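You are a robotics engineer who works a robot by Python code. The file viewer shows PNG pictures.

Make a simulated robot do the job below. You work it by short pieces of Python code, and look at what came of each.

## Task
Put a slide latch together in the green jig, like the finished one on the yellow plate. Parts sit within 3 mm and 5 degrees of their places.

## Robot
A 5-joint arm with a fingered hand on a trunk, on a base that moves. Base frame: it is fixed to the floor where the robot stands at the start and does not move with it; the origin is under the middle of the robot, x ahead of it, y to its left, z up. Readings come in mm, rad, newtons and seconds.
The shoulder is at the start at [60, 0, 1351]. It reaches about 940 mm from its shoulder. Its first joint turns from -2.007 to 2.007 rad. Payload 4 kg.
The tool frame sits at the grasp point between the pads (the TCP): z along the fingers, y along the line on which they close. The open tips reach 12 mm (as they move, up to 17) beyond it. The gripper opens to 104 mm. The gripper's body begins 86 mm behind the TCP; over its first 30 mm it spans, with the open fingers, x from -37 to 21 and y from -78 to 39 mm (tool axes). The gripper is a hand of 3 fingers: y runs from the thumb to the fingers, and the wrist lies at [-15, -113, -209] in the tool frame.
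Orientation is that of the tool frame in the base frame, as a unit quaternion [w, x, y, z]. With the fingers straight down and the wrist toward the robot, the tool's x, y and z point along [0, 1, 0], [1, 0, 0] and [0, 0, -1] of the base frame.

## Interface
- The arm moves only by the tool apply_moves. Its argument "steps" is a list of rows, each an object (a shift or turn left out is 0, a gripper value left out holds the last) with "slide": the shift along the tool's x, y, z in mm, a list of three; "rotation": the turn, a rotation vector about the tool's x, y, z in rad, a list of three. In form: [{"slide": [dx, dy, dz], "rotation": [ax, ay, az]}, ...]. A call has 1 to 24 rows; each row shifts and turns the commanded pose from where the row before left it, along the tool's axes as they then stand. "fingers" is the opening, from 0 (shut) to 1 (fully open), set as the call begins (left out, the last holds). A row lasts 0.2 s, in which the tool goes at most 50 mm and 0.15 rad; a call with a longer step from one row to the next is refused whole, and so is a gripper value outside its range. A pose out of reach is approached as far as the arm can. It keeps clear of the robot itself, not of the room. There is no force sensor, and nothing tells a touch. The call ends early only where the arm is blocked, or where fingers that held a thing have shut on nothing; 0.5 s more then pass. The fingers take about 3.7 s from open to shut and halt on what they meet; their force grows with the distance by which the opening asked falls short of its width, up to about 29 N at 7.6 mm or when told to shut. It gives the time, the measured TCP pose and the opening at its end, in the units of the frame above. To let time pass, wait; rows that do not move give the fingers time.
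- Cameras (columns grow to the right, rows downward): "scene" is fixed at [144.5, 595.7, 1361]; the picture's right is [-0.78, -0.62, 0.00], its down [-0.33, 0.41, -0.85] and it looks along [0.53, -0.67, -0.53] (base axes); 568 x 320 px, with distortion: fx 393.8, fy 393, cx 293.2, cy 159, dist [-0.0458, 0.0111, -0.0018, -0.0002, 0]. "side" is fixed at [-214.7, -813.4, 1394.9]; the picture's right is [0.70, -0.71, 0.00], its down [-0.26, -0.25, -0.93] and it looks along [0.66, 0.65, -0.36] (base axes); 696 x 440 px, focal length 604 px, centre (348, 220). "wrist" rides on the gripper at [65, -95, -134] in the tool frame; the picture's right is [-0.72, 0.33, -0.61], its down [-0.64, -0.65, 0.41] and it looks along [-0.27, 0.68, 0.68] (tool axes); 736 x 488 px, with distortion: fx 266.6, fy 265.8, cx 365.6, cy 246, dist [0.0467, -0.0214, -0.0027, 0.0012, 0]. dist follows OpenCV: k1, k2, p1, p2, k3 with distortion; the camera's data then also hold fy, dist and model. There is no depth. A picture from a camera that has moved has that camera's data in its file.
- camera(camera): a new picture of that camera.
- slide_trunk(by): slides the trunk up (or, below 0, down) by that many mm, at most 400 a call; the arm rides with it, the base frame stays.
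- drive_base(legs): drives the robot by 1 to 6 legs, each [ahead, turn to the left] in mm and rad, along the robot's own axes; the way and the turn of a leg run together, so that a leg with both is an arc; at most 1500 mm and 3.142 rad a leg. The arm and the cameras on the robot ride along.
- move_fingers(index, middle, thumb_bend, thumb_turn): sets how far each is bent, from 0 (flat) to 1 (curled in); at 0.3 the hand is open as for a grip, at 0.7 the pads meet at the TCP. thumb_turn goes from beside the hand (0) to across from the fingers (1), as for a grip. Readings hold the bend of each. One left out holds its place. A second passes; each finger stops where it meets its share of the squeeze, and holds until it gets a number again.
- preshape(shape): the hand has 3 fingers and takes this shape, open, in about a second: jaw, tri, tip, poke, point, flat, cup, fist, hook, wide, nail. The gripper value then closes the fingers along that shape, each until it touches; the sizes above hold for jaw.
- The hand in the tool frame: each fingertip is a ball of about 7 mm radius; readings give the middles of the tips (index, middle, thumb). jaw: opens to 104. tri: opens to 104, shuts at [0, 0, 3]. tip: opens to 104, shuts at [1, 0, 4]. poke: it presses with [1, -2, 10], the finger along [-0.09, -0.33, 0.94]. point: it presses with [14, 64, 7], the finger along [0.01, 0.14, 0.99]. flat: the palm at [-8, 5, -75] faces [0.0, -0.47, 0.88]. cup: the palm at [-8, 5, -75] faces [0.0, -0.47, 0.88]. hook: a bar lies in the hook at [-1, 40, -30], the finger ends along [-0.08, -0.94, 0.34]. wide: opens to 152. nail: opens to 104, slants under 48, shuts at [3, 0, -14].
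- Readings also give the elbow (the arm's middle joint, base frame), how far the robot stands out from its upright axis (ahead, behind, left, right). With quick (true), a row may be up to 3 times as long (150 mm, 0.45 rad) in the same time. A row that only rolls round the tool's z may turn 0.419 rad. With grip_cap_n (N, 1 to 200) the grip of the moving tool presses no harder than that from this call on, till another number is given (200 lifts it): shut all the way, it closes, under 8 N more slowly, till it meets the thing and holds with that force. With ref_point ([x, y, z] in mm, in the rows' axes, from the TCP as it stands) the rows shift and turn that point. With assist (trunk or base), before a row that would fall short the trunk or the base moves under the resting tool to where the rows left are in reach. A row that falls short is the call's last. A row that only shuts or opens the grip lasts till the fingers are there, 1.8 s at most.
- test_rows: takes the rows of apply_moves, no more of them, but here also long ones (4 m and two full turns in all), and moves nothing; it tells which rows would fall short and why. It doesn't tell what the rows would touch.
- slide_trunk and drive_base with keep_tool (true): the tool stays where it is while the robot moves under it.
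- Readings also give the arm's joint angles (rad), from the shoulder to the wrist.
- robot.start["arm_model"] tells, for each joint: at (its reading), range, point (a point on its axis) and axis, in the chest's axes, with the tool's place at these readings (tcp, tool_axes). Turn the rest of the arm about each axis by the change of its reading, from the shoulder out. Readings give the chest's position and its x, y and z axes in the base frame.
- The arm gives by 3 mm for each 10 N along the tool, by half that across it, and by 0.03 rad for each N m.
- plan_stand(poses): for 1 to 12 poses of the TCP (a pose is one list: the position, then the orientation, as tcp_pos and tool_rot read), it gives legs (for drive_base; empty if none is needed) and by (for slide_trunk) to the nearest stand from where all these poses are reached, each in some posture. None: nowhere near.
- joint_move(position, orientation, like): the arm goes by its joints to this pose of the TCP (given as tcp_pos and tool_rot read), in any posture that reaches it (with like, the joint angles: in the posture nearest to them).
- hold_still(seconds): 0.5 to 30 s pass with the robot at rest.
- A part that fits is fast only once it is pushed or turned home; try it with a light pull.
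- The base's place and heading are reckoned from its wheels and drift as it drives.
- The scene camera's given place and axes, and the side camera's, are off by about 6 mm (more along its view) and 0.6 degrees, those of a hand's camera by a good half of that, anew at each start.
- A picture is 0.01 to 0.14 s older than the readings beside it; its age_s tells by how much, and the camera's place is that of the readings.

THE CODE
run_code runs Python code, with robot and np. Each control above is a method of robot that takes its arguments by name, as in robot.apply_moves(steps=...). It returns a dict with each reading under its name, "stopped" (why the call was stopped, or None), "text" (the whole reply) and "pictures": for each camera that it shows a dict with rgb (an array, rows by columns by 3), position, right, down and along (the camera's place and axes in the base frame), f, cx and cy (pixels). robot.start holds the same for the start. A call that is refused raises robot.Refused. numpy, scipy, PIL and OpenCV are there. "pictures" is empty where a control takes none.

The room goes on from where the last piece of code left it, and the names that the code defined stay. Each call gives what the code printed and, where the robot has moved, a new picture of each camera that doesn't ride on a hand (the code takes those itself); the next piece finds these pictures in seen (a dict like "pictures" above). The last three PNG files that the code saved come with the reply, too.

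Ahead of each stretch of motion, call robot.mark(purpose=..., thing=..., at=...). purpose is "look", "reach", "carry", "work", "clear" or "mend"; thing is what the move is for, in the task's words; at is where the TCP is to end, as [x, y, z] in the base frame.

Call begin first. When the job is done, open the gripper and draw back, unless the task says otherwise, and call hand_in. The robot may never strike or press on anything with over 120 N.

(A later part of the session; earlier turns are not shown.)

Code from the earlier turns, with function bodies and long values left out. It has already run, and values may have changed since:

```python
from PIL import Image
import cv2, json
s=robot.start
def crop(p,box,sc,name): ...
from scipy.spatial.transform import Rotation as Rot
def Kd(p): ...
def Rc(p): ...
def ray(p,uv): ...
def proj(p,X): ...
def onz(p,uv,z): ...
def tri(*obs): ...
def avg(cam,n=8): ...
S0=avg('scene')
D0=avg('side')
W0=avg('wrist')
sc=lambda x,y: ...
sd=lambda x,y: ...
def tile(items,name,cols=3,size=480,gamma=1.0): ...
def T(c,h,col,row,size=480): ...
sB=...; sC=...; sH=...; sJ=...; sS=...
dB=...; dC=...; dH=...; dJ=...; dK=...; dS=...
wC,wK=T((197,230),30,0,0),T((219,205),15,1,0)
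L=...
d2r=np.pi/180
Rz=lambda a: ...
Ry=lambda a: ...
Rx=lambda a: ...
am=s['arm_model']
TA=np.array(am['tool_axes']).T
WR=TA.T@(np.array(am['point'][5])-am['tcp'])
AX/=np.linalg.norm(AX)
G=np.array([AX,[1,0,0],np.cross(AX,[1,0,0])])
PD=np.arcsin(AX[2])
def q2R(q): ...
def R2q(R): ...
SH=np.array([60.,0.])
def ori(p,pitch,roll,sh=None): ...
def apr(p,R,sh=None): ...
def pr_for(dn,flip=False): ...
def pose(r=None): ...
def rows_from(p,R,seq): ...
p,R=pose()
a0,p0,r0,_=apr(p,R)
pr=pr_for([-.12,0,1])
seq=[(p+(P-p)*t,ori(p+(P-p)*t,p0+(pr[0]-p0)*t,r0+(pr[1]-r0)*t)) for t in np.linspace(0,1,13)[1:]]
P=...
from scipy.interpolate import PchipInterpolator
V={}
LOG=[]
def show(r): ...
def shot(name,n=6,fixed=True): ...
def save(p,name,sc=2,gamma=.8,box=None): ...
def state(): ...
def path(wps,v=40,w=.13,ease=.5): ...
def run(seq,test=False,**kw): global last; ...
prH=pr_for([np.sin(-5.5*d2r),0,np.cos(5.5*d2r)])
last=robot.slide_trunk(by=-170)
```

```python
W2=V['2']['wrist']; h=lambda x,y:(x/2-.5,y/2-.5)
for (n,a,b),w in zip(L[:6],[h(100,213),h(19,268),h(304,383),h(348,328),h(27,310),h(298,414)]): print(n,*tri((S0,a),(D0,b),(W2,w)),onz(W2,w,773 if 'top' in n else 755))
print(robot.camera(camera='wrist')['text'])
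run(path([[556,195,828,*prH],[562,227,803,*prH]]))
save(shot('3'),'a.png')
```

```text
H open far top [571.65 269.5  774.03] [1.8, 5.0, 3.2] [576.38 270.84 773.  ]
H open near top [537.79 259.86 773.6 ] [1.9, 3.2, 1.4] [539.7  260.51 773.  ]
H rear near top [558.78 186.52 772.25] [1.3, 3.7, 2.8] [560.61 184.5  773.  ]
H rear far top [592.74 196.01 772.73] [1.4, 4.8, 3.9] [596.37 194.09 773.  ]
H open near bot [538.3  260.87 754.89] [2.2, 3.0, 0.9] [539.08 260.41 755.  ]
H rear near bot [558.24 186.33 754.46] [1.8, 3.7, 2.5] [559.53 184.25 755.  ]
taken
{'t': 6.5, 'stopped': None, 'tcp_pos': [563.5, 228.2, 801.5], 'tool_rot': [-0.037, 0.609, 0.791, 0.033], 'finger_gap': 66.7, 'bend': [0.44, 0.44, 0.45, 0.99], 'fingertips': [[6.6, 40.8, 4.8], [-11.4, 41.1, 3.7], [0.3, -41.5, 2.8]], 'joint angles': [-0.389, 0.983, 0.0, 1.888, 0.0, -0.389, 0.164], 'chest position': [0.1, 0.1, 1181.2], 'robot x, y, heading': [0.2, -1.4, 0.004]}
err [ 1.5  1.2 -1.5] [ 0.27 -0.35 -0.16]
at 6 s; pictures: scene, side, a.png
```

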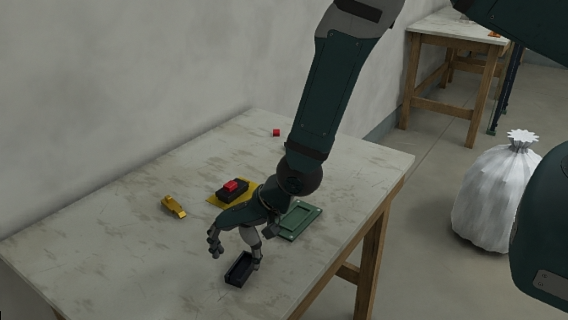

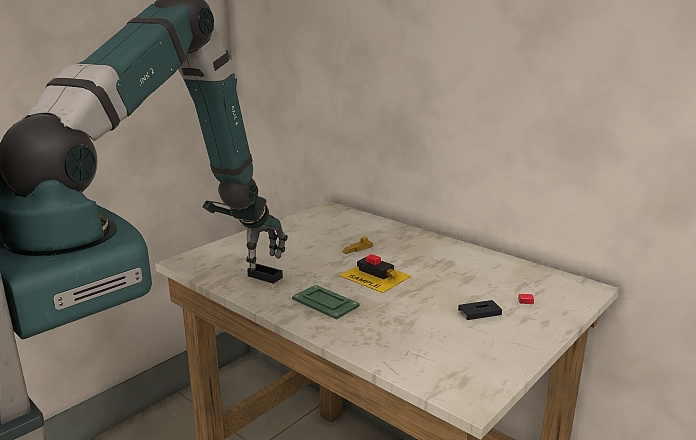

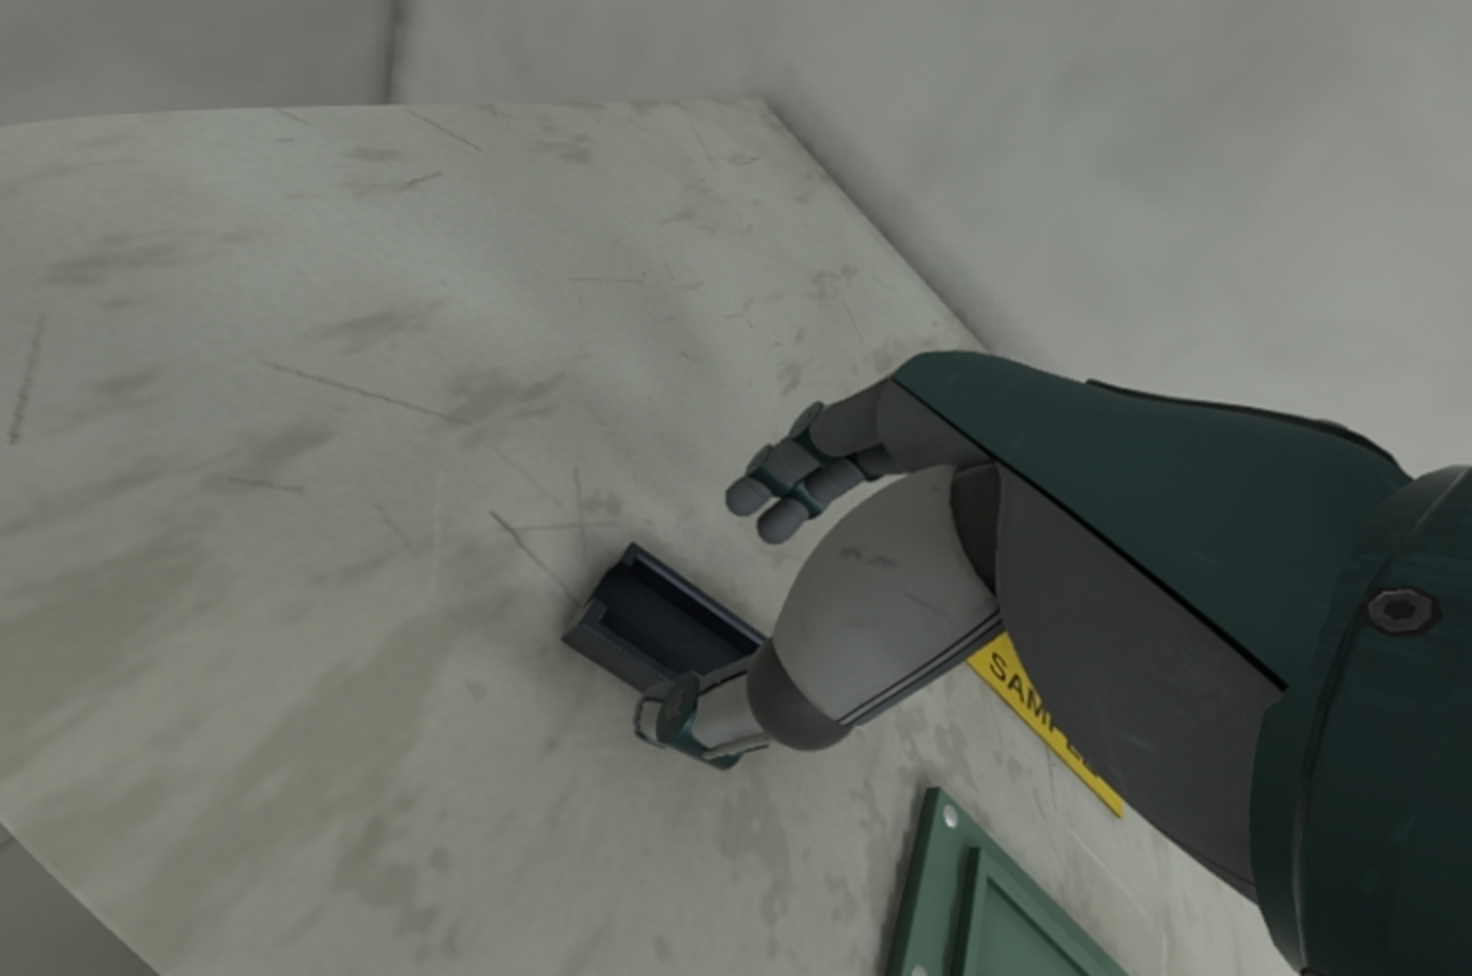

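```python
W3=V['3']['wrist'];W1=V['1']['wrist']
save(W2,'a.png',8,.5,(0,95,185,215))
save(W2,'b.png',9,.7,(235,215,390,345))
tile([(W2,(355,178),36),(W2,(296,104),26),(W1,(36,30),36),(W3,(330,310),56)],'c.png',cols=2,size=700,gamma=.5)
import os,shutil;print(os.cpu_count())
```

```text
2
at 6 s; pictures: a.png, b.png, c.png
```

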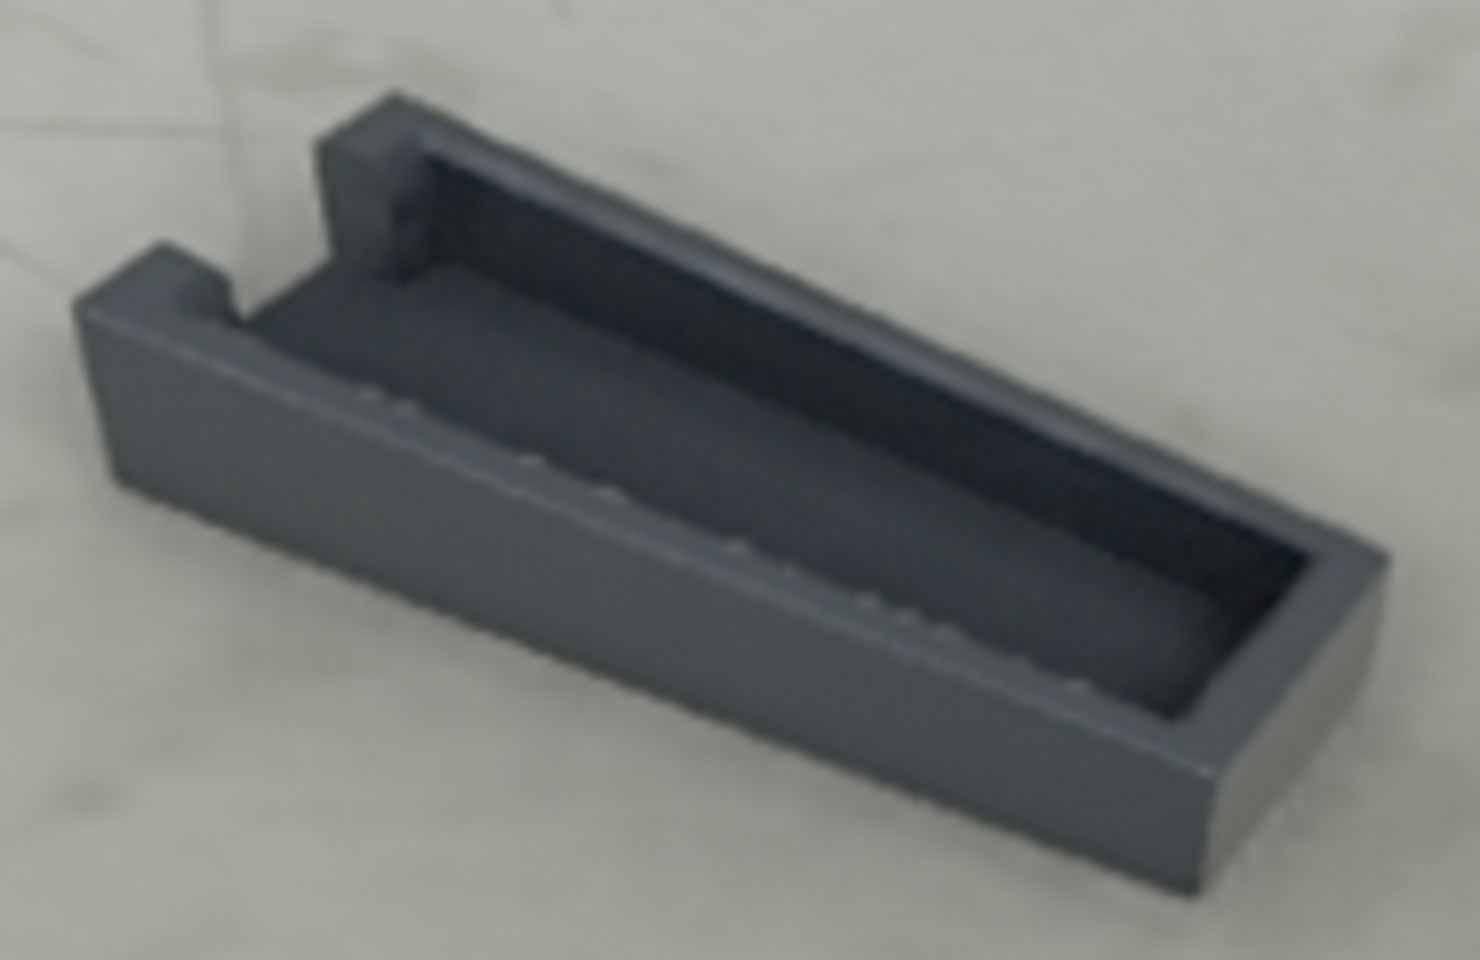

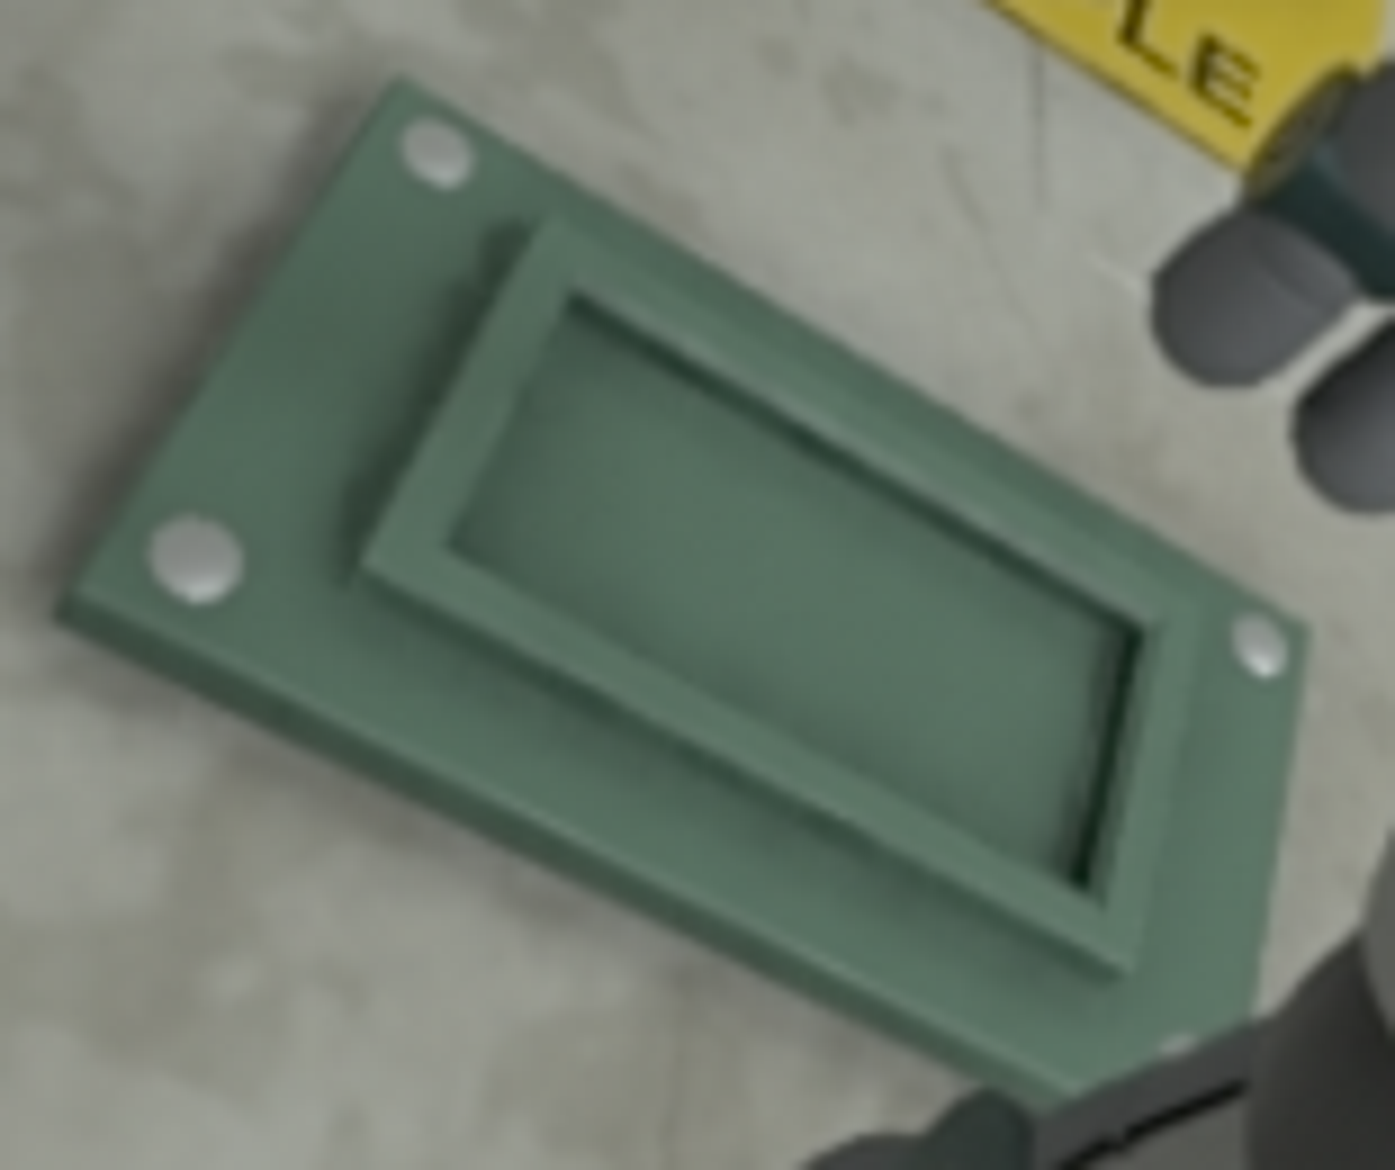

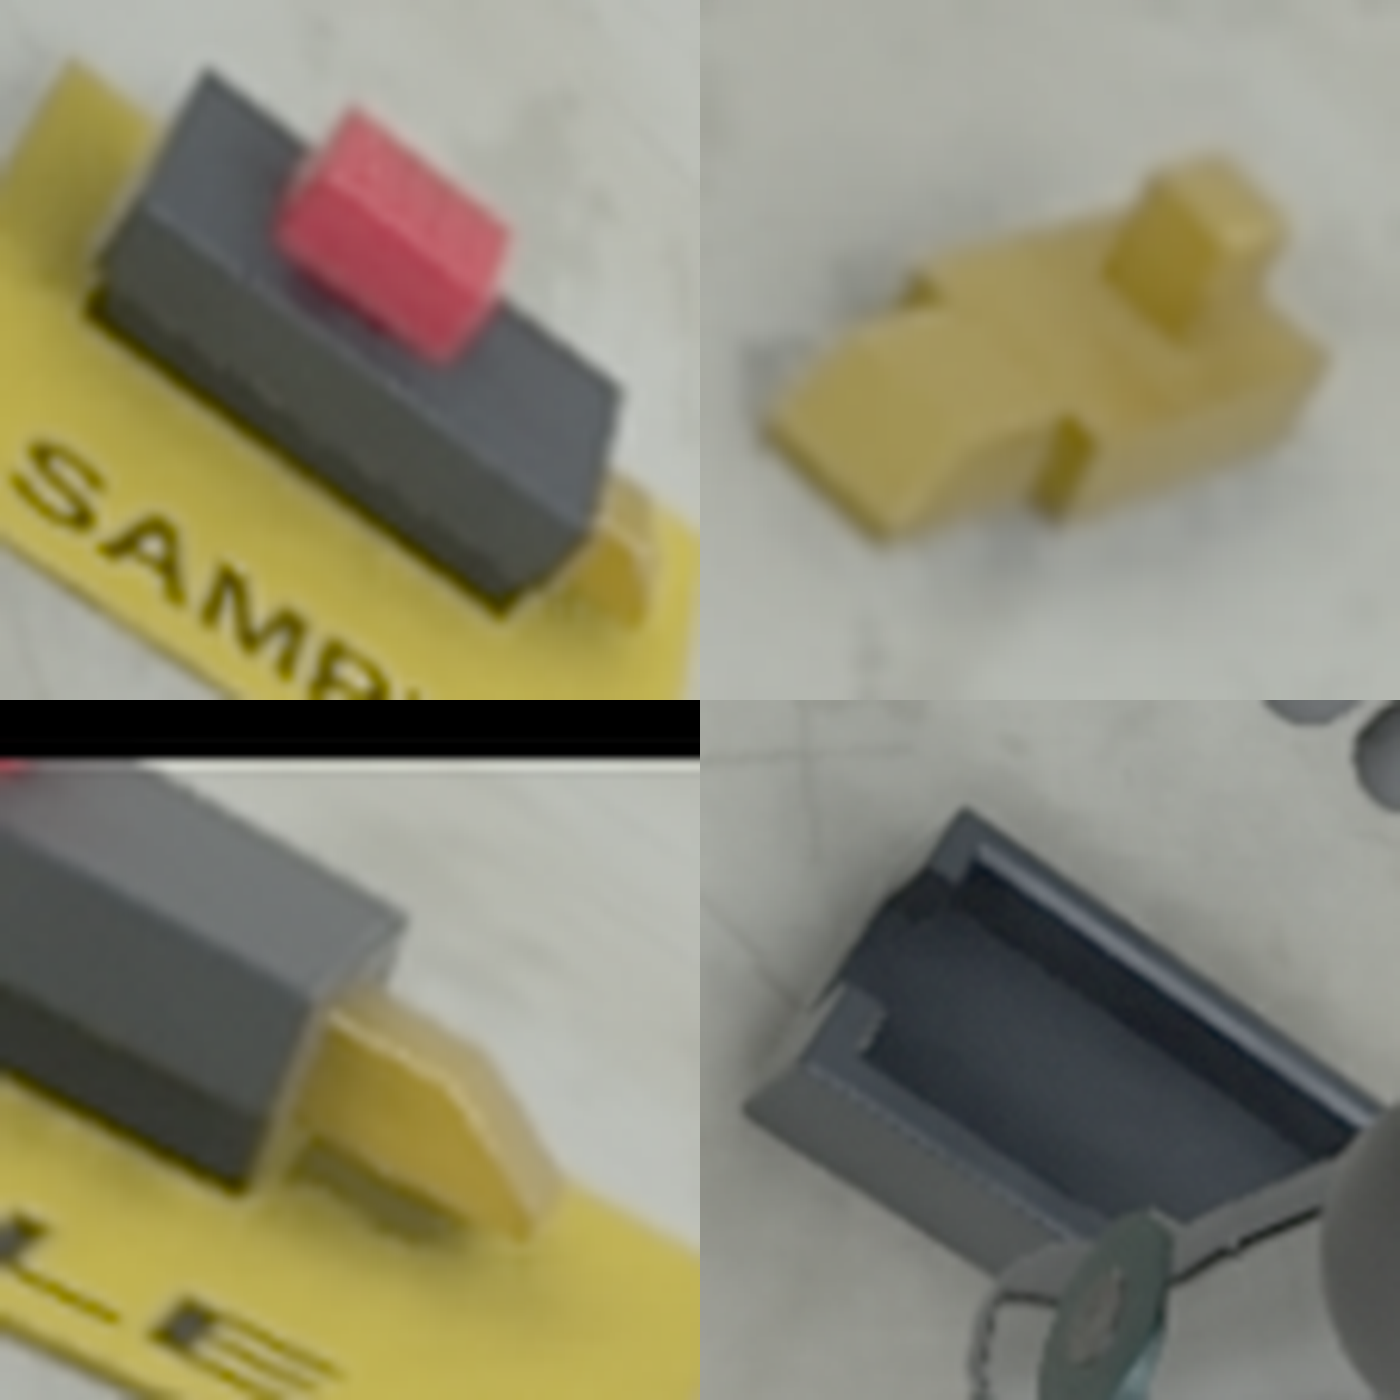

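```python
from scipy.ndimage import map_coordinates, gaussian_filter
from scipy.spatial import ConvexHull, cKDTree
import time
RV=lambda v:cv2.Rodrigues(np.asarray(v,float))[0]
# nominal hand-eye
ts=[];Rs=[]
for k in '0123':
    p,R=pose(V[k]['r']);w=V[k]['wrist'];ts.append(R.T@(w['position']-p));Rs.append(R.T@Rc(w).T)
print(np.array(ts)); HT=np.mean(ts,0); HR=Rot.from_matrix(Rs).mean().as_matrix()
def readpose(k):
    w=V[k]['wrist'];R=Rc(w).T@HR.T;return w['position']-R@HT,R
P={'scene':np.zeros(6),'side':np.zeros(6),'he':np.zeros(6),'zt':np.array([752.]),'b0':np.zeros(3)}
SG={'scene':[6,6,6,.6,.6,.6],'side':[6,6,6,.6,.6,.6],'he':[3,3,3,.35,.35,.35]}; P0={}
def addview(k,b='b0'):
    V[k]['b']=b;V[k]['rp']=readpose(k);P['v'+k]=np.zeros(6);SG['v'+k]=[1,1,1,.25,.25,.25]
for k in '0123':addview(k)
def tcp(k):
    p,R=V[k]['rp'];d=P['v'+k];b=P[V[k]['b']];B=RV([0,0,b[2]*d2r]);c=np.array([230,0,0.])
    return B@(p+d[:3]-c)+c+[b[0],b[1],0],B@RV(d[3:]*d2r)@R
def campose(k,c):
    if c=='wrist':
        p,R=tcp(k);d=P['he'];return p+R@(HT+d[:3]),R@RV(d[3:]*d2r)@HR
    d=P[c];return FX[c][0]+d[:3],RV(d[3:]*d2r)@FX[c][1]
FX={c:(V['0'][c]['position'],Rc(V['0'][c]).T) for c in('scene','side')}
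KD={c:Kd(V['0'][c]) for c in('scene','side','wrist')}
def pj(c,Y):
    K,d=KD[c];x=Y[...,0]/Y[...,2];y=Y[...,1]/Y[...,2];r=x*x+y*y;g=1+d[0]*r+d[1]*r*r
    return np.stack([K[0,0]*(x*g+2*d[2]*x*y+d[3]*(r+2*x*x))+K[0,2],K[1,1]*(y*g+d[2]*(r+2*y*y)+2*d[3]*x*y)+K[1,2]],-1)
def pr(k,c,X):
    o,R=campose(k,c);return pj(c,(X-o)@R)
def cam(k,c):
    o,R=campose(k,c);p=dict(V[k][c]);p.update(position=o,right=R[:,0],down=R[:,1],along=R[:,2]);return p
def mask(k,c):
    if 'm'+c in V[k]:return V[k]['m'+c]
    im=V[k][c]['rgb'];m=np.ones(im.shape[:2],np.uint8)
    if c=='wrist':
        cv2.fillPoly(m,[np.array([(1472,460),(1410,470),(1340,415),(1090,375),(960,345),(915,350),(885,380),(870,480),(810,540),(770,615),(745,680),(760,735),(800,757),(850,740),(965,665),(1120,790),(1300,880),(1350,976),(1472,976)])//2],0)
        ft=np.array(V[k]['r']['fingertips']);d=P['he'];Rh=RV(d[3:]*d2r)@HR;o=HT+d[:3]
        for t,b,rr in zip(ft,[(10,42,-70),(-12,42,-70),(0,-42,-60)],[10,10,12]):
            for u in np.linspace(0,1,12):
                Y=(t+(np.array(b)-t)*u+[0,(12 if b[1]>0 else -4)*np.sin(np.pi*u),0]-o)@Rh;q=pj(c,Y);cv2.circle(m,(int(q[0]),int(q[1])),int((7.5+(rr-6)*min(1,3*u))*267/Y[2]),0,-1)
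    else:
        p,R=tcp(k);w=p+R@WR;e=np.array(V[k]['r']['elbow']);o,Rr=campose(k,c);ft=np.array(V[k]['r']['fingertips'])
        segs=[(w,e,65),(w,p+R@[0,-30,-110],48),(p+R@[0,-30,-100],p+R@[0,45,-75],32),(p+R@HT,w,28)]+[(p+R@t,p+R@np.array(b),17) for t,b in zip(ft,[(10,55,-60),(-12,55,-60),(0,-42,-80)])]
        for a,b,rr in segs:
            for u in np.linspace(0,1,14):
                Y=(a+(b-a)*u-o)@Rr
                if Y[2]>100 and np.abs(Y[:2]/Y[2]).max()<1.2:q=pj(c,Y);cv2.circle(m,(int(q[0]),int(q[1])),int(rr*KD[c][0][0,0]/Y[2]),0,-1)
    m=cv2.erode(m,np.ones((5,5),np.uint8));m[:4]=0;m[-4:]=0;m[:,:4]=0;m[:,-4:]=0;V[k]['m'+c]=m;return m
def inview(k,c,X):
    o,R=campose(k,c);Y=(X-o)@R;uv=pj(c,Y);m=mask(k,c)
    ok=(Y[...,2]>10)&(np.hypot(Y[...,0],Y[...,1])<1.68*Y[...,2]);u=np.clip(np.nan_to_num(uv[...,0]),0,m.shape[1]-1).astype(int);v=np.clip(np.nan_to_num(uv[...,1]),0,m.shape[0]-1).astype(int)
    return uv,ok&(m[v,u]>0)
def box(x0,x1,y0,y1,z0,z1):return np.array([(x,y,z) for x in(x0,x1) for y in(y0,y1) for z in(z0,z1)],float)
def loop(pts):return [(pts[i],pts[(i+1)%len(pts)]) for i in range(len(pts))]
def rect(x0,x1,w):return [(x0,-w/2),(x1,-w/2),(x1,w/2),(x0,w/2)]
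def at(poly,z):return [(x,y,z) for x,y in poly]
def prism(poly,z0,z1):return loop(at(poly,z0))+loop(at(poly,z1))+list(zip(at(poly,z0),at(poly,z1)))
def mBox(d):L,W,H=d;return prism(rect(-L/2,L/2,W),0,H),[box(-L/2,L/2,-W/2,W/2,0,H)]
def mTab(d):L,W=d;return loop(at(rect(-L/2,L/2,W),0)),[]
def mPl(d):L,W,H=d;return loop(at(rect(-L/2,L/2,W),H)),[box(-L/2,L/2,-W/2,W/2,0,H)]
def mJ(d):
    L,W,H,l,w,t,h=d
    return prism(rect(-L/2,L/2,W),0,H)+loop(at(rect(-l/2,l/2,w),H+h))+loop(at(rect(-l/2-t,l/2+t,w+2*t),H+h)),[box(-L/2,L/2,-W/2,W/2,0,H)]+[box(-l/2-t,l/2+t,g*w/2,g*(w/2+t),0,H+h) for g in(1,-1)]+[box(g*l/2,g*(l/2+t),-w/2-t,w/2+t,0,H+h) for g in(1,-1)]
def mH(d):
    L,W,H,wi,tf,tr,fz,nw=d;a=L/2
    top=[(-a,-W/2),(a,-W/2),(a,-nw/2),(a-tf,-nw/2),(a-tf,-wi/2)];top2=[(x,-y) for x,y in top]
    E=loop(at(rect(-a,a,W),0))+list(zip(at(rect(-a,a,W),0),at(rect(-a,a,W),H)))+loop(at(top,H))[:-1]+loop(at(top2,H))[:-1]+[((-a,-W/2,H),(-a,W/2,H)),((-a+tr,-wi/2,H),(-a+tr,wi/2,H)),((a,-nw/2,fz),(a,nw/2,fz))]
    for g in(1,-1):E+=[((a,g*nw/2,fz),(a,g*nw/2,H)),((-a+tr,g*wi/2,H-1.5),(a-tf,g*wi/2,H-1.5))]
    return E,[box(-a,a,-W/2,W/2,0,fz),box(-a,-a+tr,-W/2,W/2,0,H)]+[box(-a,a,g*wi/2,g*W/2,0,H) for g in(1,-1)]+[box(a-tf,a,g*nw/2,g*W/2,0,H) for g in(1,-1)]
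def mB(d):
    xr,xs,xb,xt,W,wn,H,ht,pl,pw,ph=d   # origin under the post
    half=[(-xr,W/2),(xs,W/2),(xs,wn/2)];mir=lambda q:q+[(x,-y) for x,y in q[::-1]]
    E=loop(at(mir(half+[(xt,wn/2)]),0))+loop(at(mir(half+[(xb,wn/2)]),H))+list(zip(at(mir(half),0),at(mir(half),H)))+prism(rect(-pl/2,pl/2,pw),H,ph)+[((xt,-wn/2,ht),(xt,wn/2,ht))]+[((xb,g*wn/2,H),(xt,g*wn/2,ht)) for g in(1,-1)]
    return E,[box(-xr,xs,-W/2,W/2,0,H),np.vstack([box(0,xb,-wn/2,wn/2,0,H),box(0,xt,-wn/2,wn/2,0,ht)]),box(-pl/2,pl/2,-pw/2,pw/2,0,ph)]
def mC(d):
    L,W,H,t,ts,sx,sl,sw=d;a=L/2
    pf=[(-W/2,0),(-W/2,H),(W/2,H),(W/2,0),(W/2-ts,0),(W/2-ts,H-t),(-W/2+ts,H-t),(-W/2+ts,0)]
    A=[(a,y,z) for y,z in pf];B=[(-a,y,z) for y,z in pf]
    return loop(A)+loop(B)+[(A[i],B[i]) for i in(0,1,2,3,4,7)]+loop(at(rect(sx-sl/2,sx+sl/2,sw),H)),[box(-a,a,g*sw/2,g*W/2,H-t,H) for g in(1,-1)]+[box(-a,sx-sl/2,-W/2,W/2,H-t,H),box(sx+sl/2,a,-W/2,W/2,H-t,H)]+[box(-a,a,g*(W/2-ts),g*W/2,0,H) for g in(1,-1)]
MOD={'H':mH,'J':mJ,'B':mB,'C':mC,'K':mBox,'P':mPl,'T':mTab}
P.update(dH=np.array([76,35,18,24,5,5,6,16.]),dJ=np.array([130,74,6,78,37,6,4.]),dB=np.array([13,40,56,67,23,15,10,1.5,10,10,24.]),dC=np.array([78,42,12,3,3,-10,20,13.]),dK=np.array([28,20,13.]),dP=np.array([130,110,1.5]),dT=np.array([920,630.]))
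for k in list(P):
    if k[0]=='d':P0[k]=P[k].copy();SG[k]=np.full(len(P[k]),2. if k!='dT' else 30)
# instances: name -> (model, pose function)
INS={}
def flat(name,m,x,y,a,zf=lambda:0):
    P[name]=np.array([x,y,a],float);INS[name]=(m,lambda k:(np.array([P[name][0],P[name][1],P['zt'][0]+zf()]),RV([0,0,P[name][2]*d2r])))
flat('J','J',581,38,-86);flat('H0','H',565,228,106);flat('B0','B',860,186,172);flat('C0','C',785,-221,150);flat('K0','K',897,-267,-49);flat('Pl','P',753,48,-86);flat('T','T',765,52,-86)
P['sam']=np.array([765,59,-86,-8,0,-8,10,23.]);
def smp(m,i,zf):
    def f(k):
        q=P['sam'];R=RV([0,0,q[2]*d2r]);return np.array([q[0],q[1],P['zt'][0]+P['dP'][2]+zf()])+R[:,0]*(q[i] if i else 0),R
    INS['s'+m]=(m,f)
smp('H',0,lambda:0);smp('B',3,lambda:P['dH'][6]);smp('C',4,lambda:P['sam'][6]);smp('K',5,lambda:P['sam'][7])
STAT=['J','Pl','T','sH','sB','sC','sK']
for k in '0123':V[k]['ins']=STAT+['H0','B0','C0','K0']
def wedges(n,k):
    m,f=INS[n];t,R=f(k);return np.array(MOD[m](P['d'+m])[0],float)@R.T+t
def solids(k):
    o=[]
    for n in V[k]['ins']:
        m,f=INS[n];t,R=f(k);o+=[b@R.T+t for b in MOD[m](P['d'+m])[1]]
    return o
def occl(o,X,sol,eps=.12):
    hit=np.zeros(len(X),bool)
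    for b in sol:
        eq=ConvexHull(b).equations;n=eq[:,:3];a=n@o+eq[:,3]+eps;dd=(X-o)@n.T;t=-a/np.where(np.abs(dd)<1e-9,1e-9,dd)
        t0=np.where(dd<0,t,0).max(1);t1=np.where(dd>=0,t,1).min(1);hit|=(t0<np.minimum(t1,1))
    return hit
def samples(k,c,step=1.):
    out=[];o,_=campose(k,c)
    for j,n in enumerate(V[k]['ins']):
        for i,(a,b) in enumerate(wedges(n,k)):
            l=np.linalg.norm(np.cross(a-o,b-o))/np.linalg.norm(a-o)/np.linalg.norm(b-o)*KD[c][0][0,0];m=max(1,int(l/step));u=(np.arange(m)+.5)/m
            out.append(np.c_[np.full(m,j),np.full(m,i),u,a+np.outer(u,b-a),np.tile((b-a)/np.linalg.norm(b-a),(m,1)),np.minimum(u,1-u)*l])
    A=np.vstack(out);uv,ok=inview(k,c,A[:,3:6]);A=A[ok];uv=uv[ok];ok=~occl(o,A[:,3:6],solids(k));return A[ok],uv[ok]
def overlay(items,name,cols=3,size=480,gamma=.55):
    ims=[]
    for k,c,X,hh in items:
        if isinstance(X,str):X=wedges(X,k).reshape(-1,3).mean(0)
        o,R=campose(k,c);u,v=np.round(pr(k,c,np.array(X,float))).astype(int);h=max(8,int(hh*KD[c][0][0,0]/((X-o)@R)[2]));a=255*(np.clip(V[k][c]['rgb'],0,255)/255)**gamma
        im=np.array(Image.fromarray(a.astype(np.uint8)).crop((u-h,v-h,u+h,v+h)).resize((size,size),Image.BICUBIC));z=size/2/h
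        A,uv=samples(k,c,max(.5,6/z))
        for q in (uv+.5-[u-h,v-h])*z:cv2.circle(im,(int(q[0]),int(q[1])),1,(0,255,255),-1)
        cv2.putText(im,k+c,(5,15),0,.5,(255,0,0));ims.append(im)
    while len(ims)%cols:ims.append(ims[0]*0)
    Image.fromarray(np.vstack([np.hstack(ims[i:i+cols]) for i in range(0,len(ims),cols)])).save(name)
# texture
GX,GY=np.meshgrid(np.arange(420,1120,1.),np.arange(-430,540,1.))
def ortho(k,c):
    X=np.stack([GX,GY,GX*0+P['zt'][0]],-1);uv,ok=inview(k,c,X);uv=uv.astype(np.float32)
    g=np.log(V[k][c]['rgb']@[.25,.35,.4]+5).astype(np.float32);m=np.ones(g.shape,np.uint8);o,R=campose(k,c)
    for b in solids(k):
        Y=(b-o)@R
        if (Y[:,2]>10).all() and (np.hypot(Y[:,0],Y[:,1])<2.1*Y[:,2]).all():cv2.fillConvexPoly(m,cv2.convexHull(pj(c,Y).astype(np.int32)),0)
    im=V[k][c]['rgb'];m[(im.max(2)-im.min(2)>.3*im.max(2))|(im.max(2)<55)]=0
    m=cv2.erode(m,np.ones((9,9),np.uint8));t,R=INS['T'][1](k);Lc=(X-t)@R
    ok&=(cv2.remap(m,uv[...,0],uv[...,1],0)>0)&(np.abs(Lc[...,0])<P['dT'][0]/2-12)&(np.abs(Lc[...,1])<P['dT'][1]/2-12)
    I=cv2.remap(g,uv[...,0],uv[...,1],cv2.INTER_CUBIC);w=ok.astype(np.float32);gb=lambda a,s:cv2.GaussianBlur(a*w,(0,0),s)/(cv2.GaussianBlur(w,(0,0),s)+1e-6)
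    return (gb(I,1.3)-gb(I,7))*w,ok
TX={}
def match(pairs,sr=12,h=22,th=.6):
    O={a:ortho(*a) for a in set(sum(map(list,pairs),[]))}
    for a,b in pairs:
        (A,ma),(B,mb)=O[a],O[b];ok=cv2.erode((ma&mb).astype(np.uint8),np.ones((2*h-5,2*h-5),np.uint8));o=[]
        for y in range(h+sr,A.shape[0]-h-sr,26):
            for x in range(h+sr,A.shape[1]-h-sr,26):
                if not ok[y,x]:continue
                r=cv2.matchTemplate(B[y-h-sr:y+h+sr+1,x-h-sr:x+h+sr+1],A[y-h:y+h+1,x-h:x+h+1],cv2.TM_CCOEFF_NORMED);j,i=np.unravel_index(r.argmax(),r.shape)
                if r[j,i]<th or min(i,j)==0 or max(i,j)==2*sr:continue
                q=r[j-1:j+2,i-1:i+2];Hs=np.array([[q[1,0]+q[1,2]-2*q[1,1],(q[2,2]+q[0,0]-q[0,2]-q[2,0])/4],[0,q[0,1]+q[2,1]-2*q[1,1]]]);Hs[1,0]=Hs[0,1]
                if np.linalg.eigvalsh(Hs).max()>-.015:continue
                d=-np.linalg.solve(Hs,[(q[1,2]-q[1,0])/2,(q[2,1]-q[0,1])/2])+[i-sr,j-sr];o.append([GX[y,x],GY[y,x],P['zt'][0],GX[y,x]+d[0],GY[y,x]+d[1],P['zt'][0]])
        if len(o)>2:
            o=np.array(o);f=lambda kc,X:(X-campose(*kc)[0])@campose(*kc)[1];TX[a,b]=(f(a,o[:,:3]),f(b,o[:,3:]));print(a,b,len(o),np.median(o[:,3:5]-o[:,:2],0),np.median(np.abs(o[:,3:5]-o[:,:2]),0))
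    return O
ED={}
def findedges(k,c,sr=3,only=None):
    A,uv=samples(k,c);t=pr(k,c,A[:,3:6]+.2*A[:,6:9])-uv;t/=np.linalg.norm(t,axis=1)[:,None];n=t[:,::-1]*[1,-1]
    im=V[k][c]['rgb'];ss=np.arange(-sr-1,sr+1.01,.25);Q=uv[:,None,None]+n[:,None,None]*ss[None,:,None,None]+t[:,None,None]*np.array([-1,0,1.])[None,None,:,None]
    if 'sp' not in V[k][c]:
        from scipy.ndimage import spline_filter;V[k][c]['sp']=[spline_filter(im[...,i]).astype(np.float32) for i in range(3)]
    I=np.stack([map_coordinates(V[k][c]['sp'][i],[Q[...,1],Q[...,0]],order=3,prefilter=False,mode='nearest').mean(2) for i in range(3)],-1)
    g=np.linalg.norm(I[:,6:]-I[:,:-6],axis=2);s2=ss[3:-3];j=g.argmax(1);ok=(j>0)&(j<len(s2)-1)&(A[:,9]>1.5);j=np.clip(j,1,len(s2)-2);r=np.arange(len(j))
    a,b,cc=g[r,j-1],g[r,j],g[r,j+1];off=s2[j]+.25*.5*(a-cc)/(a-2*b+cc-1e-9);ok&=b>14;q=uv+n*off[:,None]
    # silhouette or isolated edges only
    o,Rr=campose(k,c);nb=cKDTree(uv).query_ball_point(uv,max(2.5,sr+.7));iso=np.array([not any((A[m,0]!=A[i,0] or A[m,1]!=A[i,1]) and abs(t[m]@t[i])>.7 for m in nb[i]) for i in r])
    N=np.cross(A[:,3:6]-o,A[:,6:9]);N/=np.linalg.norm(N,axis=1)[:,None]
    for jn,nm in enumerate(V[k]['ins']):
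        if only and nm not in only:continue
        m,f=INS[nm];tt,R=f(k);sol=[x@R.T+tt for x in MOD[m](P['d'+m])[1]];sel=np.where((A[:,0]==jn)&ok)[0];ED.pop((k,c,nm),None)
        if not len(sel):continue
        sil=~(occl(o,o+(A[sel,3:6]+.4*N[sel]-o)*2,sol,0)&occl(o,o+(A[sel,3:6]-.4*N[sel]-o)*2,sol,0));sel=sel[sil|iso[sel]][::(2 if nm!='T' else 14)]
        if len(sel):ED[k,c,nm]=(A[sel,1].astype(int),A[sel,2],q[sel],n[sel],np.clip(b[sel]/50,.3,1)*(1 if nm!='T' else .5))
EXTRA={}
def blocks(views=None):
    B=[]
    for (a,b),(ra,rb) in TX.items():
        if views and a[0] not in views and b[0] not in views:continue
        def f(a=a,b=b,ra=ra,rb=rb):
            X=[];sg=0
            for kc,r in((a,ra),(b,rb)):
                o,R=campose(*kc);v=r@R.T;X.append(o[:2]+v[:,:2]*((P['zt'][0]-o[2])/v[:,2])[:,None]);sg=sg+(np.linalg.norm(r,axis=1)/KD[kc[1]][0][0,0]*.4)**2
            return ((X[0]-X[1])/np.sqrt(sg)[:,None]).ravel()
        B.append((('tx',a,b),f))
    for (k,c,n),e in ED.items():
        if views and k not in views:continue
        def f(k=k,c=c,n=n,e=e):
            E=wedges(n,k)[e[0]];return ((pr(k,c,E[:,0]+(E[:,1]-E[:,0])*e[1][:,None])-e[2])*e[3]).sum(1)*e[4]/.45
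        B.append(((k,c,n),f))
    return B+list(EXTRA.items())
class Tr(dict):
    used=set()
    def __getitem__(s,k):Tr.used.add(k);return dict.__getitem__(s,k)
P=Tr(P)
def solve(keys,views=None,it=4,verb=True):
    B=blocks(views);ix={};n=0
    for k in keys:ix[k]=n;n+=len(P[k])
    for _ in range(it):
        Hs=np.eye(n)*1e-3;g=np.zeros(n);rs={}
        for nm,f in B:
            Tr.used=set();r=f();ks=[k for k in keys if k in Tr.used];rs[nm]=r
            if not ks:continue
            J=[];I=[]
            for k in ks:
                for i in range(len(P[k])):P[k][i]+=1e-3;J.append((f()-r)/1e-3);P[k][i]-=1e-3;I.append(ix[k]+i)
            J=np.array(J);w=1/(1+(r/1.5)**2) if nm not in EXTRA else 1;Hs[np.ix_(I,I)]+=(J*w)@J.T;g[I]+=(J*w)@r
        for k in keys:
            if k in SG:
                I=np.arange(len(P[k]))+ix[k];w=1/np.array(SG[k],float)**2;Hs[I,I]+=w;g[I]+=w*(P[k]-P0.get(k,0))
        d=-np.linalg.solve(Hs,g)
        for k in keys:P[k]=P[k]+d[ix[k]:ix[k]+len(P[k])]
    sd=np.sqrt(np.diag(np.linalg.inv(Hs)))
    if verb:
        for k in keys:print(k,P[k],'+-',sd[ix[k]:ix[k]+len(P[k])])
        print('med res',np.median(np.abs(np.concatenate(list(rs.values())))))
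    return rs
t0=time.time()
cs=[('0','scene'),('0','side')]+[(k,'wrist') for k in '0123'];prs=[(a,b) for i,a in enumerate(cs) for b in cs[i+1:]]
O=match(prs,sr=18);CK=['scene','side','he','zt','v0','v1','v2','v3'];solve(CK,it=10);print(time.time()-t0)
Image.fromarray(np.clip(128+1200*np.vstack([np.hstack([O[c][0] for c in cs[:3]]),np.hstack([O[c][0] for c in cs[3:]])]),0,255).astype(np.uint8)).resize((1400,1293)).save('a.png')
overlay([('2','wrist','H0',55),('2','wrist','J',75),('2','wrist','sH',70),('3','wrist','H0',55),('0','side','J',75),('0','scene','J',75),('0','side','C0',55),('0','scene','B0',55),('0','side','T',600)],'b.png')
```

```text
[[  63.28  -94.47 -134.54]
 [  65.81  -93.98 -135.07]
 [  64.92  -96.15 -134.31]
 [  65.71  -96.11 -134.25]]
('0', 'scene') ('0', 'side') 210 [-10.06  -3.77] [10.06  3.8 ]
('0', 'scene') ('0', 'wrist') 121 [ 2.79 -9.94] [2.79 9.94]
('0', 'scene') ('1', 'wrist') 54 [  8.66 -10.15] [ 8.66 10.15]
('0', 'scene') ('2', 'wrist') 68 [7.76 2.94] [7.76 4.78]
('0', 'scene') ('3', 'wrist') 66 [ 8.98 -2.17] [9.15 3.34]
('0', 'side') ('0', 'wrist') 96 [12.32 -6.7 ] [12.32  6.7 ]
('0', 'side') ('1', 'wrist') 25 [15.69 -8.42] [15.69  8.42]
('0', 'side') ('2', 'wrist') 21 [ 6.11 -7.2 ] [6.11 8.24]
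('0', 'side') ('3', 'wrist') 30 [ 2.84 -4.67] [2.84 4.67]
('0', 'wrist') ('1', 'wrist') 110 [ 9.72 -4.24] [9.72 4.24]
('0', 'wrist') ('2', 'wrist') 47 [ -2.64 -11.84] [ 2.93 11.84]
('1', 'wrist') ('2', 'wrist') 31 [-9.87 -7.46] [9.87 7.46]
('2', 'wrist') ('3', 'wrist') 51 [ -4.87 -11.49] [ 4.87 11.49]
scene [-1.84 -5.85  1.96 -0.26  0.03 -0.45] +- [2.05 2.14 2.61 0.04 0.04 0.18]
side [ 7.22  4.99 -0.27 -0.11 -0.21  0.05] +- [3.43 3.99 2.75 0.03 0.03 0.18]
he [-1.34  1.41  1.19  0.36 -0.24  0.05] +- [1.89 1.57 2.09 0.12 0.13 0.19]
zt [761.71] +- [2.35]
v0 [ 0.13  0.25 -0.21 -0.01  0.1  -0.02] +- [0.67 0.66 0.63 0.13 0.13 0.12]
v1 [-0.22 -0.97  0.31  0.05  0.03 -0.  ] +- [0.68 0.65 0.71 0.12 0.12 0.13]
v2 [-0.79  0.74 -0.5   0.05  0.05 -0.03] +- [0.59 0.57 0.57 0.12 0.12 0.12]
v3 [ 0.73 -0.    0.35 -0.1  -0.02  0.02] +- [0.81 0.79 0.62 0.14 0.12 0.13]
med res 0.1805287882222027
1.7427055835723877
at 6 s; pictures: a.png, b.png
```

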